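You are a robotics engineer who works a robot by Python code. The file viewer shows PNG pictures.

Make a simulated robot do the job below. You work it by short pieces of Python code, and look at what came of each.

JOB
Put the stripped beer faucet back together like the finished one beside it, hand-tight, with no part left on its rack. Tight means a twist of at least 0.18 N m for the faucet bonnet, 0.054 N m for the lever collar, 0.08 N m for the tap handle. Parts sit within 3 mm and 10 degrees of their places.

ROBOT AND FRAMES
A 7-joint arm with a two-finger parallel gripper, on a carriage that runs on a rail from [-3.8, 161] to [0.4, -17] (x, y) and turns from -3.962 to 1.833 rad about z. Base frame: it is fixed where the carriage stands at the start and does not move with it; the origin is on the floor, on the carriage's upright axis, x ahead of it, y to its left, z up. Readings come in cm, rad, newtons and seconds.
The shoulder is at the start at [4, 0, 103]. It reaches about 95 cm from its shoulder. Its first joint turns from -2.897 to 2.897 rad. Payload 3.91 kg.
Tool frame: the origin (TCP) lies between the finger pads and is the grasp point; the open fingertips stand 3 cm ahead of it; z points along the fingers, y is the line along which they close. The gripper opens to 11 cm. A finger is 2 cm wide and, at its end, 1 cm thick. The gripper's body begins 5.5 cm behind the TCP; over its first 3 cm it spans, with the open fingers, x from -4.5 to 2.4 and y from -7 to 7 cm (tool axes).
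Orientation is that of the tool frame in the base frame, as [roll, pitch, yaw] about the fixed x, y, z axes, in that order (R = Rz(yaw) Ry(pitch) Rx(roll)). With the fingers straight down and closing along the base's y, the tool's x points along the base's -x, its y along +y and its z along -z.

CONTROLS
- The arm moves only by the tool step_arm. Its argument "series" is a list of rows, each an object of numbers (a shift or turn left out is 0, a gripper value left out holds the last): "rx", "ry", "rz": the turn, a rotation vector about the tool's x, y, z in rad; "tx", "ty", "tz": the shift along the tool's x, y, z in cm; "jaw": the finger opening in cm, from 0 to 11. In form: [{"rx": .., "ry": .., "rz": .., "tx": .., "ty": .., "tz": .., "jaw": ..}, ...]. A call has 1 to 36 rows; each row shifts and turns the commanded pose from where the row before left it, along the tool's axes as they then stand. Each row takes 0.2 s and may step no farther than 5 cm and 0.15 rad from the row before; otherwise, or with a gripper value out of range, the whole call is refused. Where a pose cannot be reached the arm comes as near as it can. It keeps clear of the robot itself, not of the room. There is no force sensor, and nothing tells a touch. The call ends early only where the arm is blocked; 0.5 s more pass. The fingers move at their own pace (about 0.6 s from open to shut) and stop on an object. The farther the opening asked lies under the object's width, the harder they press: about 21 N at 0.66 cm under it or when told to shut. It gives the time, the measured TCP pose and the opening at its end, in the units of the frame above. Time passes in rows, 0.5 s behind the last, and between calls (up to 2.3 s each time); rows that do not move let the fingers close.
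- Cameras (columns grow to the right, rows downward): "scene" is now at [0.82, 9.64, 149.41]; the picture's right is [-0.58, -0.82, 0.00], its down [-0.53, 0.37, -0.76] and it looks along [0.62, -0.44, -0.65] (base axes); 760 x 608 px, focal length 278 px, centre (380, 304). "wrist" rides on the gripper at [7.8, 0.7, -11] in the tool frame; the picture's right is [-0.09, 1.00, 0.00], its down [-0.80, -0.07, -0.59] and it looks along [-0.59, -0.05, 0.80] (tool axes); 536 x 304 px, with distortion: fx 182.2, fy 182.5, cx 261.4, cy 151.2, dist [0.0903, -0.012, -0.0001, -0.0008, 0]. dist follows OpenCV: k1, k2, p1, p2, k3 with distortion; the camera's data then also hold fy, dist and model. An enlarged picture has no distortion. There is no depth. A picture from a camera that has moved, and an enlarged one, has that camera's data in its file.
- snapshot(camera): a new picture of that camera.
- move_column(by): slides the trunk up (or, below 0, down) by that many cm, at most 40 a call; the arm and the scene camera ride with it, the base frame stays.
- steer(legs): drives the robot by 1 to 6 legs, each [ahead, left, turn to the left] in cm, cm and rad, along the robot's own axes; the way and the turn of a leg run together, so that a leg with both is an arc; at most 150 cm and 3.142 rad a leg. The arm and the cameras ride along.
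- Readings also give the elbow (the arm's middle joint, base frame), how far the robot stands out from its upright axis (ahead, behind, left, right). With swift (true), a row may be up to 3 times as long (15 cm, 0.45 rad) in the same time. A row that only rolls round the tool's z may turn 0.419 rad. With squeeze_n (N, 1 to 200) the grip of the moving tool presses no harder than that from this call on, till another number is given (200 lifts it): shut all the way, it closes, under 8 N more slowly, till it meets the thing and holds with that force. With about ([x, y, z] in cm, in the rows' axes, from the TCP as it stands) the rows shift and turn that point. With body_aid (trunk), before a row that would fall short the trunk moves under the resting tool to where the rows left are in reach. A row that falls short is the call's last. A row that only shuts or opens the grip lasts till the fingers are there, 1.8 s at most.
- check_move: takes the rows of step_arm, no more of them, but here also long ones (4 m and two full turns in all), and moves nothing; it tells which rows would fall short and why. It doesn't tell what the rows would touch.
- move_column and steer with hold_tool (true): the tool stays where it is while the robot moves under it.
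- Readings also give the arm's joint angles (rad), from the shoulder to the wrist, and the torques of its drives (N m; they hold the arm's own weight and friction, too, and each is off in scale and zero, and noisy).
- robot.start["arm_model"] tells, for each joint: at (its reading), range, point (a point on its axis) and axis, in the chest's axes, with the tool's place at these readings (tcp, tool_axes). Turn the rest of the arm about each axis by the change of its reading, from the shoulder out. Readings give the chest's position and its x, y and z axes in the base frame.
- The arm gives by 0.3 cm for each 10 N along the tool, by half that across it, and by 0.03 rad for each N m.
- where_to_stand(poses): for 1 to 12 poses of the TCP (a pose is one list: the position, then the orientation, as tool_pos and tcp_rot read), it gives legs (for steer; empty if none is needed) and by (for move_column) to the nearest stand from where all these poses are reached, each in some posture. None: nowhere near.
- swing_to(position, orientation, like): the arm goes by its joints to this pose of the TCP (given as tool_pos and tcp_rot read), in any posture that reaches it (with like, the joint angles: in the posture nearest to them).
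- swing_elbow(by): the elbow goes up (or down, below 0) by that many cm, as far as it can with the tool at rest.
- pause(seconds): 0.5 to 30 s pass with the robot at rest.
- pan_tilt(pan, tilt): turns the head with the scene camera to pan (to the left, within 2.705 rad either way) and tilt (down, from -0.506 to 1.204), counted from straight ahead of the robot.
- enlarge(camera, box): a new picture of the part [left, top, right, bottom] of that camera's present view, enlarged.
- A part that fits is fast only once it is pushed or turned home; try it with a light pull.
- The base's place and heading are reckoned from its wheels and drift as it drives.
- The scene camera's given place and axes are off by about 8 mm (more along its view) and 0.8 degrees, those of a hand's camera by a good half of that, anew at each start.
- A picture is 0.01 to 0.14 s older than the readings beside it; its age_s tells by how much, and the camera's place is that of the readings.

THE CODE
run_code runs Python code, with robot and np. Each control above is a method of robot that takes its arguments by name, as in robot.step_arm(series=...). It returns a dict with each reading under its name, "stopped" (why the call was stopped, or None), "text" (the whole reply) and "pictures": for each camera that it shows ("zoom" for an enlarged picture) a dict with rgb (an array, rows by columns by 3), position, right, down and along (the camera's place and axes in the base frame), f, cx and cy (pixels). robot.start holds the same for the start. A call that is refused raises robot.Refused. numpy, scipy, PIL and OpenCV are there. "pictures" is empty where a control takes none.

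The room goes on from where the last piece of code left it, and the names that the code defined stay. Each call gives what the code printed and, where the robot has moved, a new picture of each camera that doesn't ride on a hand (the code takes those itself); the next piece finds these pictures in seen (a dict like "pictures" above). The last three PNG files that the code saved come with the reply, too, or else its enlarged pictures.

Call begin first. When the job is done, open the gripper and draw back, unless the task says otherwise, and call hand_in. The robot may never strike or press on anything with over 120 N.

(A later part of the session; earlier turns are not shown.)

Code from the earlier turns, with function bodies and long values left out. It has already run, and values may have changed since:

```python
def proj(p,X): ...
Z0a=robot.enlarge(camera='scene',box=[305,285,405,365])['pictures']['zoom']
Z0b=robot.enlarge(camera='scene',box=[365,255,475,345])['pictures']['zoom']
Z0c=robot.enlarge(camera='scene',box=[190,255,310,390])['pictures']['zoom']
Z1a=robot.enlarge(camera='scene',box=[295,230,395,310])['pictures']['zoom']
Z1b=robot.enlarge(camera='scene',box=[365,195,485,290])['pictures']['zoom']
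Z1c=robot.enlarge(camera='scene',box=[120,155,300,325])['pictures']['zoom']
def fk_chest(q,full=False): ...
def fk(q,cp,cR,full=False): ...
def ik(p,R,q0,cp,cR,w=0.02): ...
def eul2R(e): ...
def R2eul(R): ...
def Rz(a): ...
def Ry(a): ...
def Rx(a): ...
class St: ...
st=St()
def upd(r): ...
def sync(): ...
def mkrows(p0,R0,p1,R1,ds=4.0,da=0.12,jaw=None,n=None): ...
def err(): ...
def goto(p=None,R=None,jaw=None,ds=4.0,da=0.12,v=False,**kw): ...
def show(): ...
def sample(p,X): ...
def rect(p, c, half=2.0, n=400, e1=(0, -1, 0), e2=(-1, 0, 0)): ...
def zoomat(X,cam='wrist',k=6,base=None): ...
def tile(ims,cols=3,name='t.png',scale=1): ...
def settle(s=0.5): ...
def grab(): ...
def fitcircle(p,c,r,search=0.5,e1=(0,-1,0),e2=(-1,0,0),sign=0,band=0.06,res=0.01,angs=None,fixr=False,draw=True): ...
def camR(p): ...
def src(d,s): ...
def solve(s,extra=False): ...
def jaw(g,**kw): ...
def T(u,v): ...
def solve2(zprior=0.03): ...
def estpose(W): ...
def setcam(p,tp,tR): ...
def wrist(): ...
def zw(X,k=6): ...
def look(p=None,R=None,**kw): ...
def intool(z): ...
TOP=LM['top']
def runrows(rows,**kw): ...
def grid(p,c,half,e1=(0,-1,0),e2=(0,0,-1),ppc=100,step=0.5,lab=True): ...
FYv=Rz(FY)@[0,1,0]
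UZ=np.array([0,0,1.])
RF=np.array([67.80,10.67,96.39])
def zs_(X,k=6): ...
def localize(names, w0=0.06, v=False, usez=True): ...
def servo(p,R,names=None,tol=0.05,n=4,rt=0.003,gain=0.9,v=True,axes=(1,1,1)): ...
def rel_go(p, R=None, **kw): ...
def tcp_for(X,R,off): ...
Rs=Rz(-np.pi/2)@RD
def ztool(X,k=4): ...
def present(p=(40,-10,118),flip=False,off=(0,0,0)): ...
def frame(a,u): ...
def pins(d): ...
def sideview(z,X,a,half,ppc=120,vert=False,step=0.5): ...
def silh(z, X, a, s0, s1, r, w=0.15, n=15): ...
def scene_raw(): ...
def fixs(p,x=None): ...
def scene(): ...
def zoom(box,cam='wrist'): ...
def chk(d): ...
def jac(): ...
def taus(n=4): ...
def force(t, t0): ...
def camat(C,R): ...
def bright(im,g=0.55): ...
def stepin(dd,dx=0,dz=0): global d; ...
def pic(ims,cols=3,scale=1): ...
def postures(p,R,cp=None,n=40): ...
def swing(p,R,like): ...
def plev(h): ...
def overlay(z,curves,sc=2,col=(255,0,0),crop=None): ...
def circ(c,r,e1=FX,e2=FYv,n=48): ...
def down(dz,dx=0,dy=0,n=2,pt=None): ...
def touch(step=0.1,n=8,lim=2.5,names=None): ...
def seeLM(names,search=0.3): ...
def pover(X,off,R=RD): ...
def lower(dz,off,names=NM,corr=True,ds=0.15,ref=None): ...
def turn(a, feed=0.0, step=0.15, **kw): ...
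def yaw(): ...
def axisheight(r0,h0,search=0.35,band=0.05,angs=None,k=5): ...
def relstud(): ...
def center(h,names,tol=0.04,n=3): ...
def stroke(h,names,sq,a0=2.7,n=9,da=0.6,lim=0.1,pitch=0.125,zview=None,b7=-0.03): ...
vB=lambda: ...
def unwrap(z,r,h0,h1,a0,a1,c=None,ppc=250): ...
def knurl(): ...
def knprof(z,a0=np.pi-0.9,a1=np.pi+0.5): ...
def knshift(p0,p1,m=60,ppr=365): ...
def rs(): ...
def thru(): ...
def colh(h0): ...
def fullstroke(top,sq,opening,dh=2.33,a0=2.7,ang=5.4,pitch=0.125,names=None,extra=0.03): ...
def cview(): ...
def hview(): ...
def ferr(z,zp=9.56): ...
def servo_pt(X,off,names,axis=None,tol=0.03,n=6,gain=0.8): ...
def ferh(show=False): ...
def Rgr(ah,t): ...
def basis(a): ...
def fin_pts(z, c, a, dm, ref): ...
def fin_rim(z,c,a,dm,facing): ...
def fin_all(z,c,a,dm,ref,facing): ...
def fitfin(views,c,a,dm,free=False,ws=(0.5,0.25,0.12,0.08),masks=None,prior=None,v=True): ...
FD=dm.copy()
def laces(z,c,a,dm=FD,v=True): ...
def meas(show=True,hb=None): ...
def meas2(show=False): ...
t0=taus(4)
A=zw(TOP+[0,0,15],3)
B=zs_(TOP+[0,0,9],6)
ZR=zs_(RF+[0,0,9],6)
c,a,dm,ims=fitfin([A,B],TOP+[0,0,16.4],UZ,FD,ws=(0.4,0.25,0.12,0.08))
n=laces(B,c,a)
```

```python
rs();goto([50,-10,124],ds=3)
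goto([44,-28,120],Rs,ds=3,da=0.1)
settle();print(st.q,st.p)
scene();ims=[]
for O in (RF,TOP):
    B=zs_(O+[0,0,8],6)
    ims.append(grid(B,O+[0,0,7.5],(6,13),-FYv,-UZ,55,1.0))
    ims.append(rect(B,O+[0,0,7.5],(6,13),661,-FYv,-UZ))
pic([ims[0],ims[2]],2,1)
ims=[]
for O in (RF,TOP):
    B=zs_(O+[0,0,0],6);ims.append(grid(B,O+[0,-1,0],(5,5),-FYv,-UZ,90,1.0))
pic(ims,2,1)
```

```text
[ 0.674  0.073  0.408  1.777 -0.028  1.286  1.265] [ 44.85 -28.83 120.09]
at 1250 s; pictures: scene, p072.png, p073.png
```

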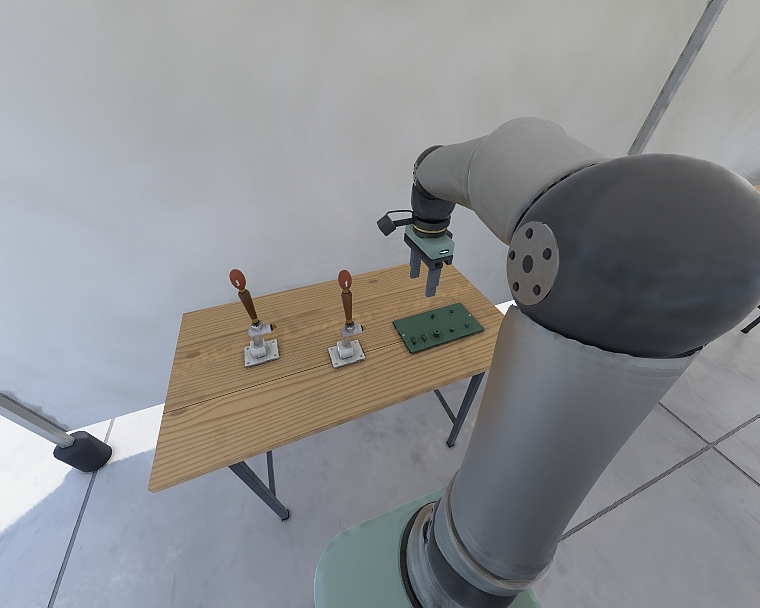

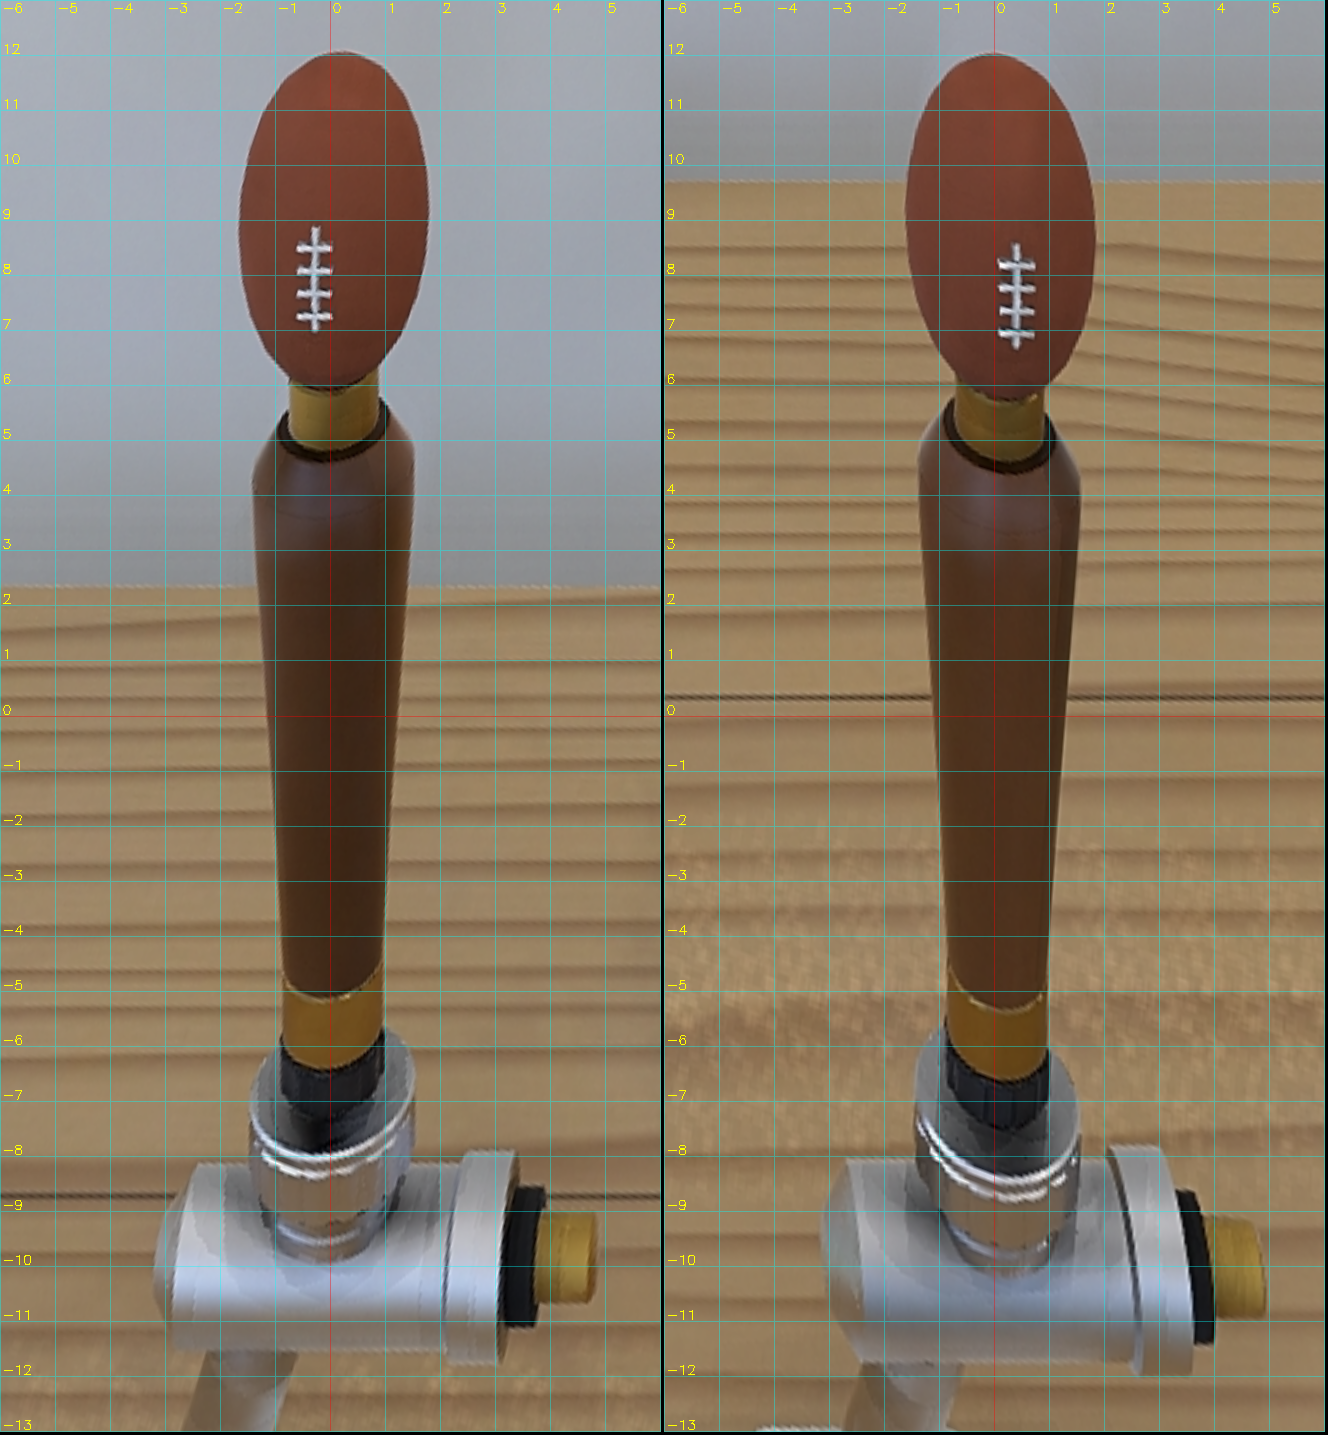

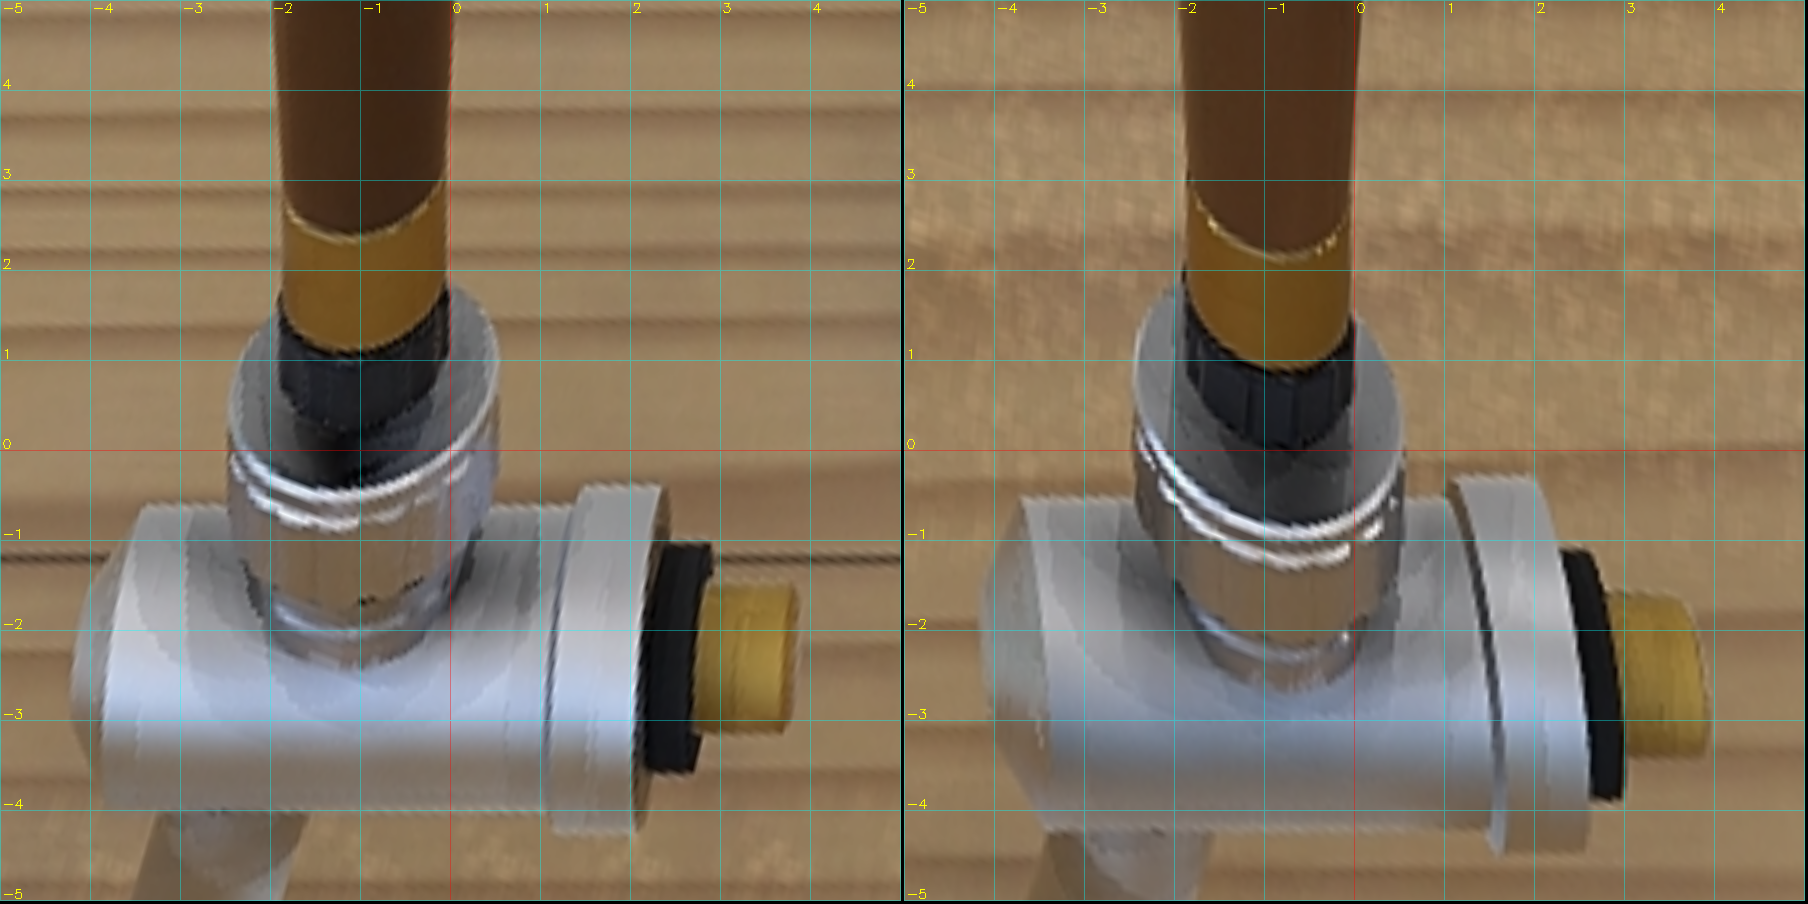

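```python
goto(st.pc+[-3,-4,3],jaw=9.0,ds=2);settle(3)
scene();B=zs_([59,-45,85],6);C=zs_([60,-12,94],2.5)
print(st.p,st.gap)
pic([B,C],2,1.2)
```

```text
[ 41.72 -32.57 122.86] 9.08
at 1254 s; pictures: scene, p074.png
```

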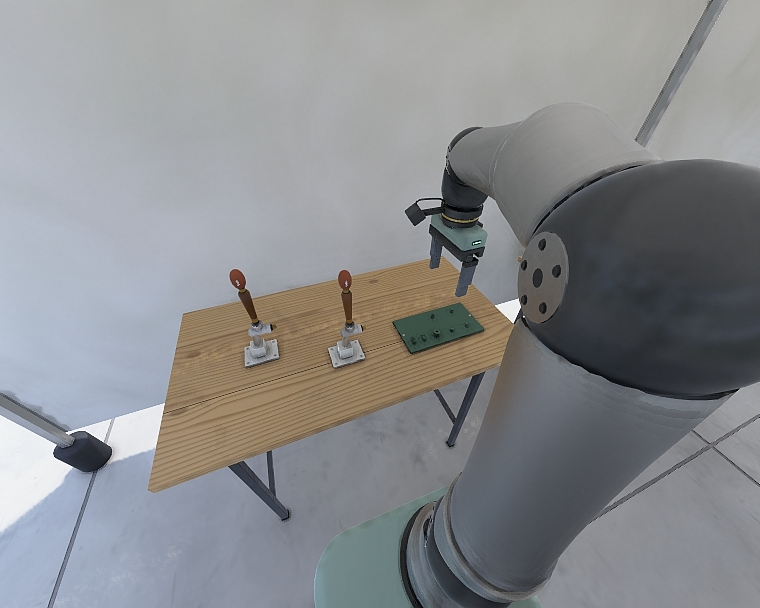

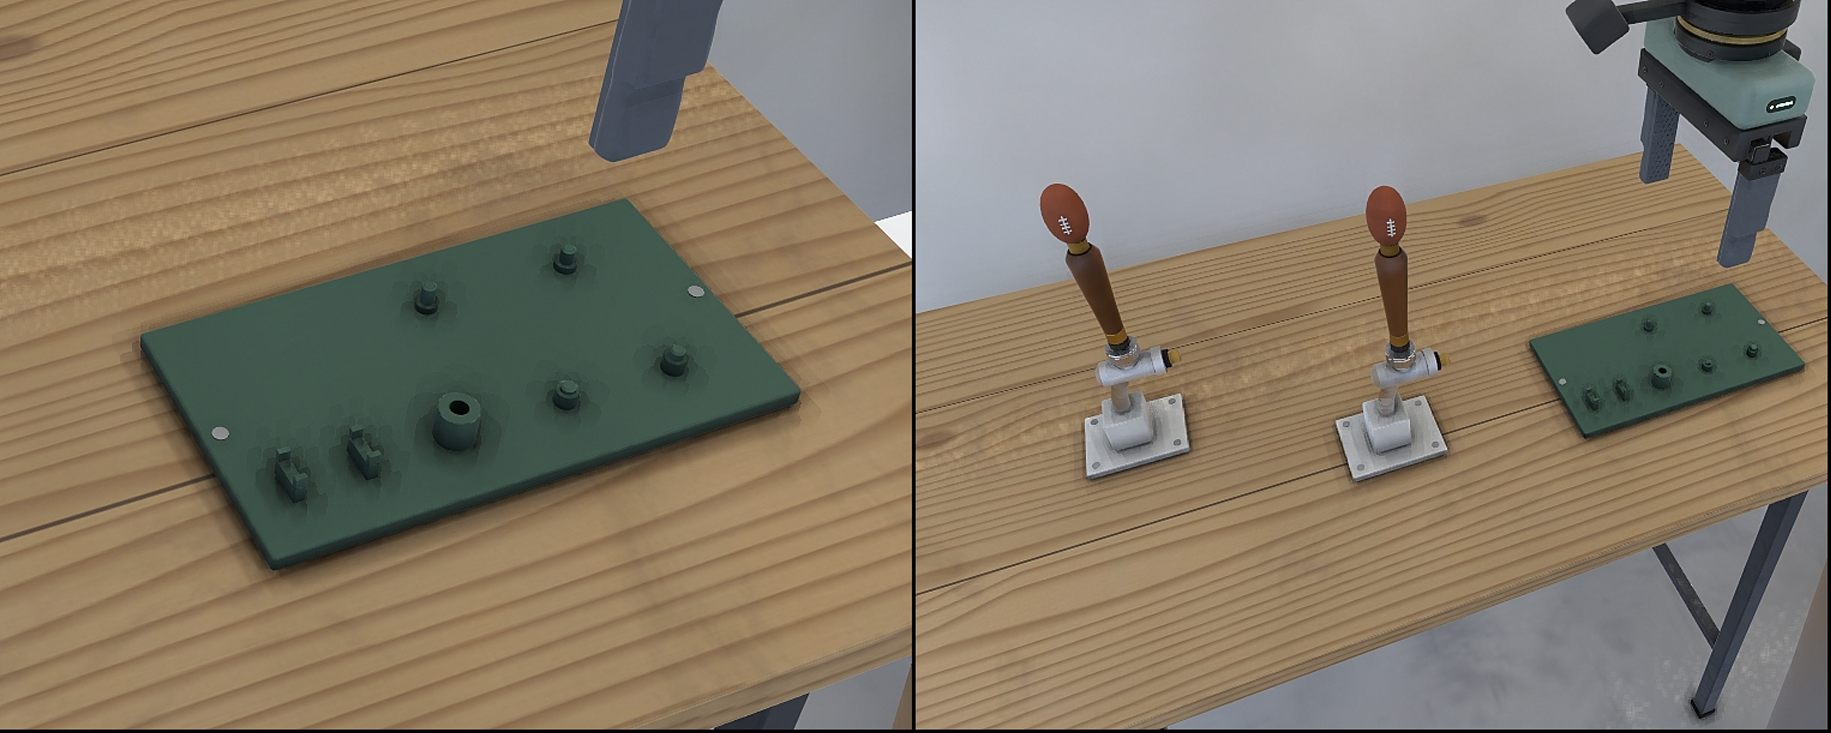

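```python
import os,glob
print(sorted(glob.glob('*.png'))[:20],os.getcwd())
S0=robot.start['pictures']['scene']
im=np.asarray(S0['rgb'])
print(proj(S0,np.array([TOP,RF,[59,-45,85]])))
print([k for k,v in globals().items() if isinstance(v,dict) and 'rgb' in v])
pic([im],1,2)
```

```text
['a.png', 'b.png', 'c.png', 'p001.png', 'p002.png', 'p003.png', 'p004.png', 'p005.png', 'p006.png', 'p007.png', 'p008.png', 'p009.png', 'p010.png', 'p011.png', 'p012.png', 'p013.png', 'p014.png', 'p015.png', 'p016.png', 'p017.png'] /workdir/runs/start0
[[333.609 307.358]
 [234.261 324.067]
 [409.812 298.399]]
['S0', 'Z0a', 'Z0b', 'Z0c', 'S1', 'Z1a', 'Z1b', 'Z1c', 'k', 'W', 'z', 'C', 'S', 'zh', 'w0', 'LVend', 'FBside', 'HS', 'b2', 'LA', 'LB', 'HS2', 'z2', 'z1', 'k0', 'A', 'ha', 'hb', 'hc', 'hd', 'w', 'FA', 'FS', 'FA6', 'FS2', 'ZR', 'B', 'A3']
at 1254 s; pictures: p075.png
```

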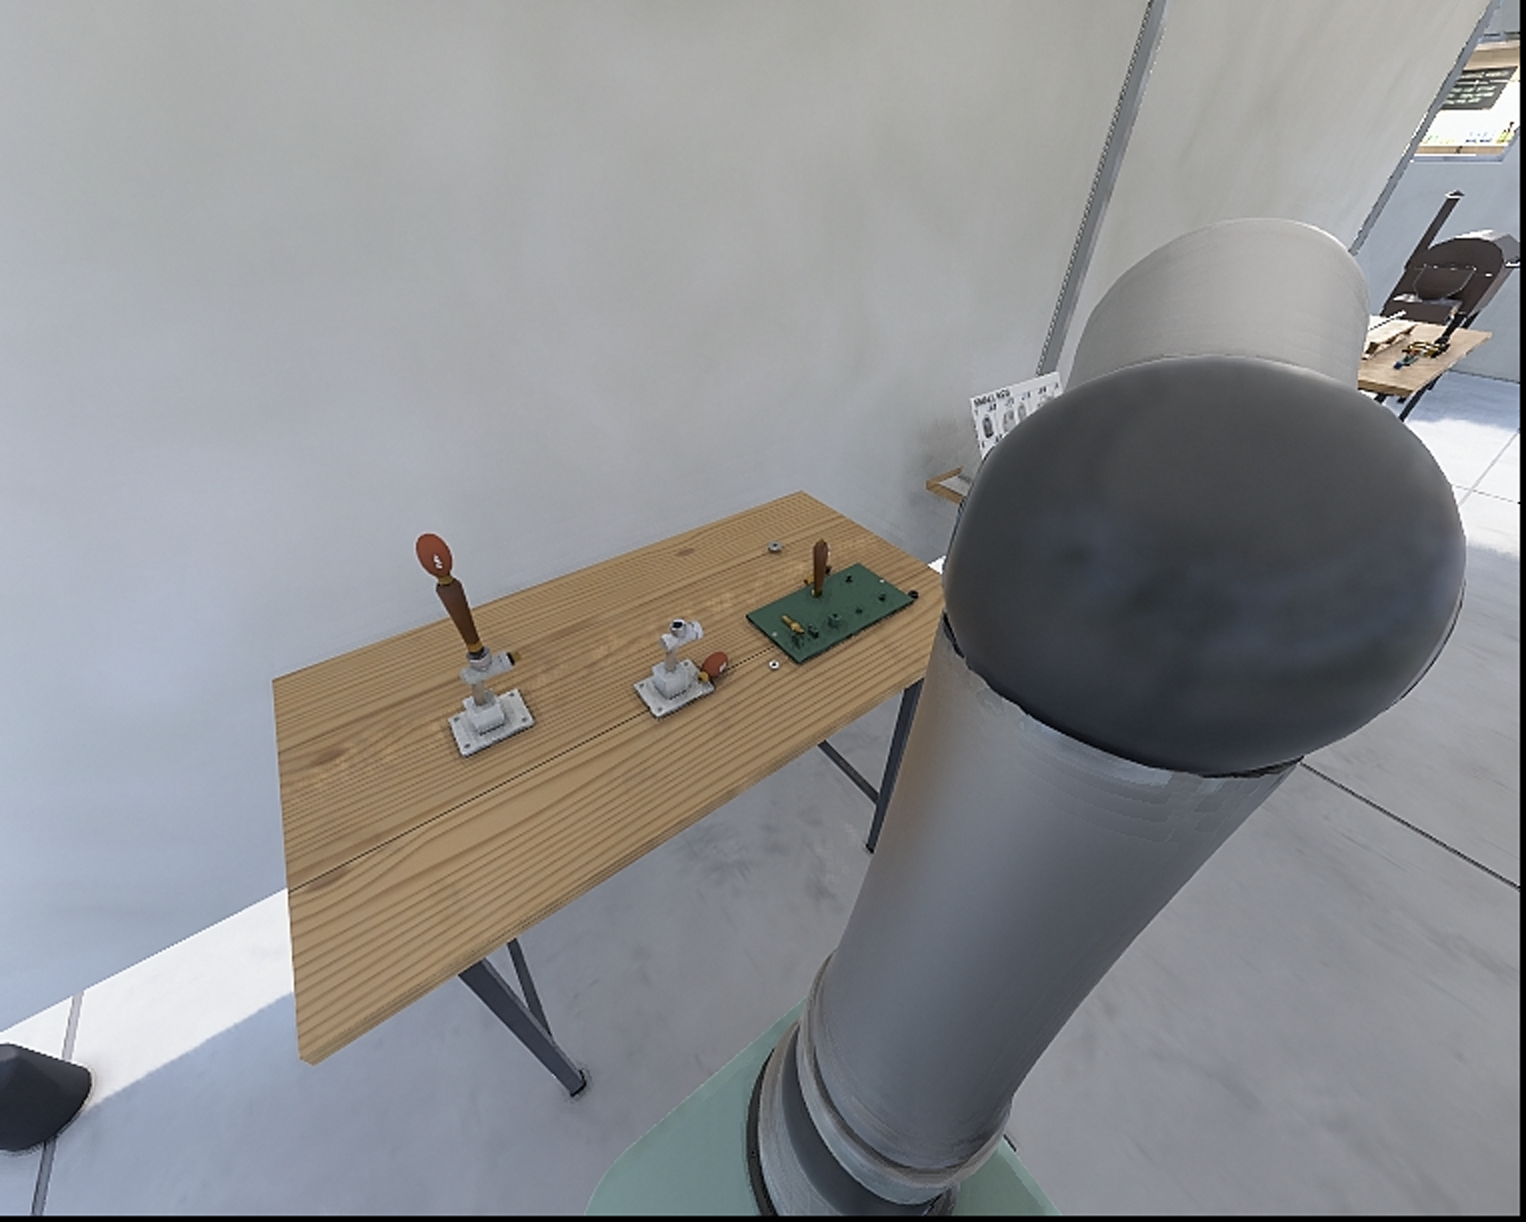

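```python
pic([Z0a,Z0b,Z0c,Z1a,Z1b,Z1c],3,1)
scene();pic([zs_([70,-45,84],3.5),zs_([65,10,84],2.5)],2,1.2)
```

```text
at 1254 s; pictures: p076.png, p077.png
```

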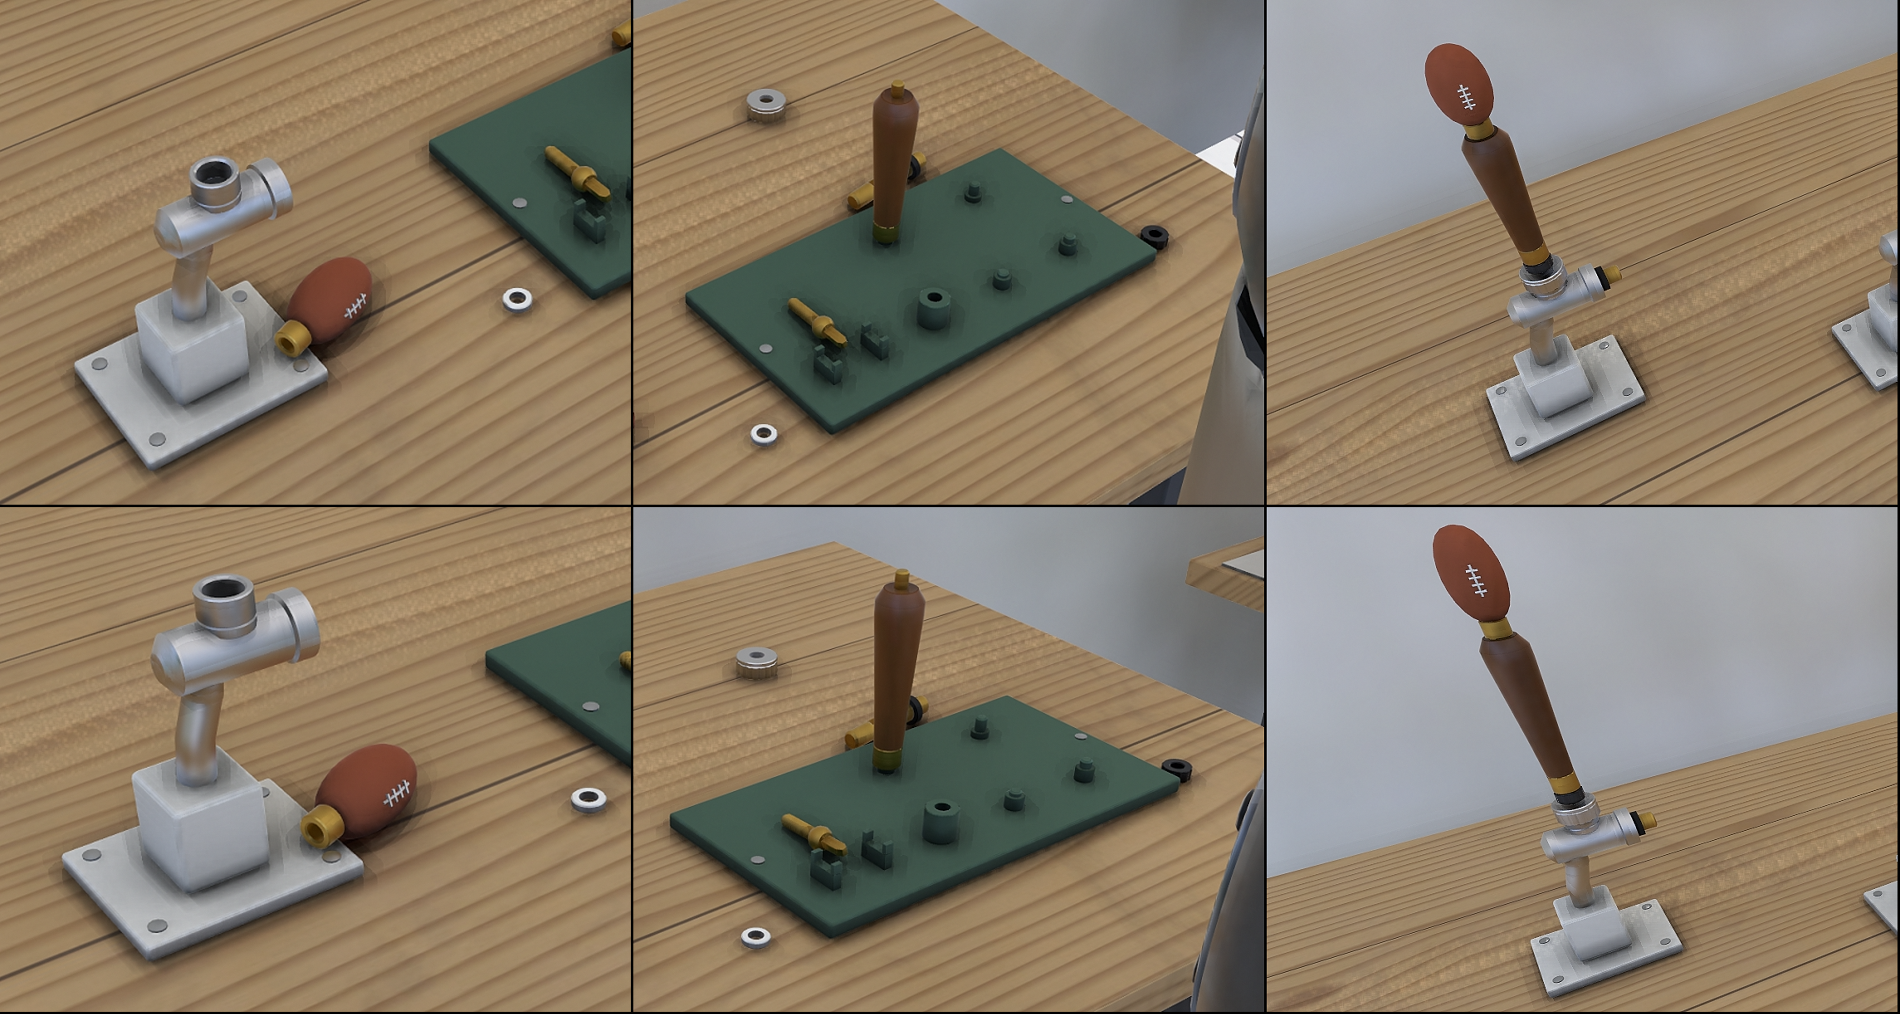

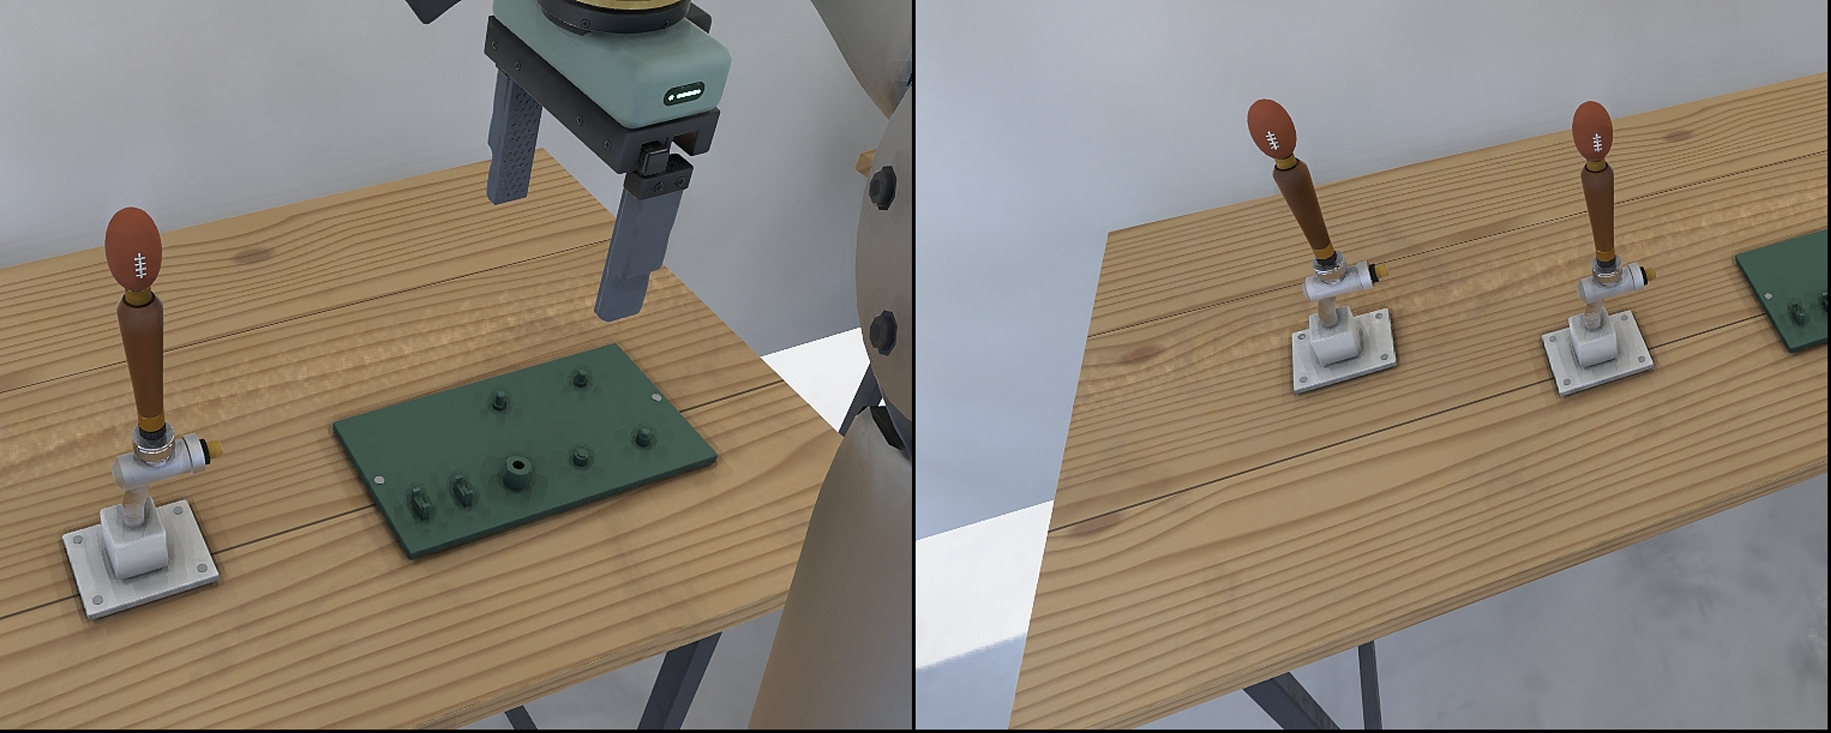

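Request:
hand_in()

```text
Handed in.
```

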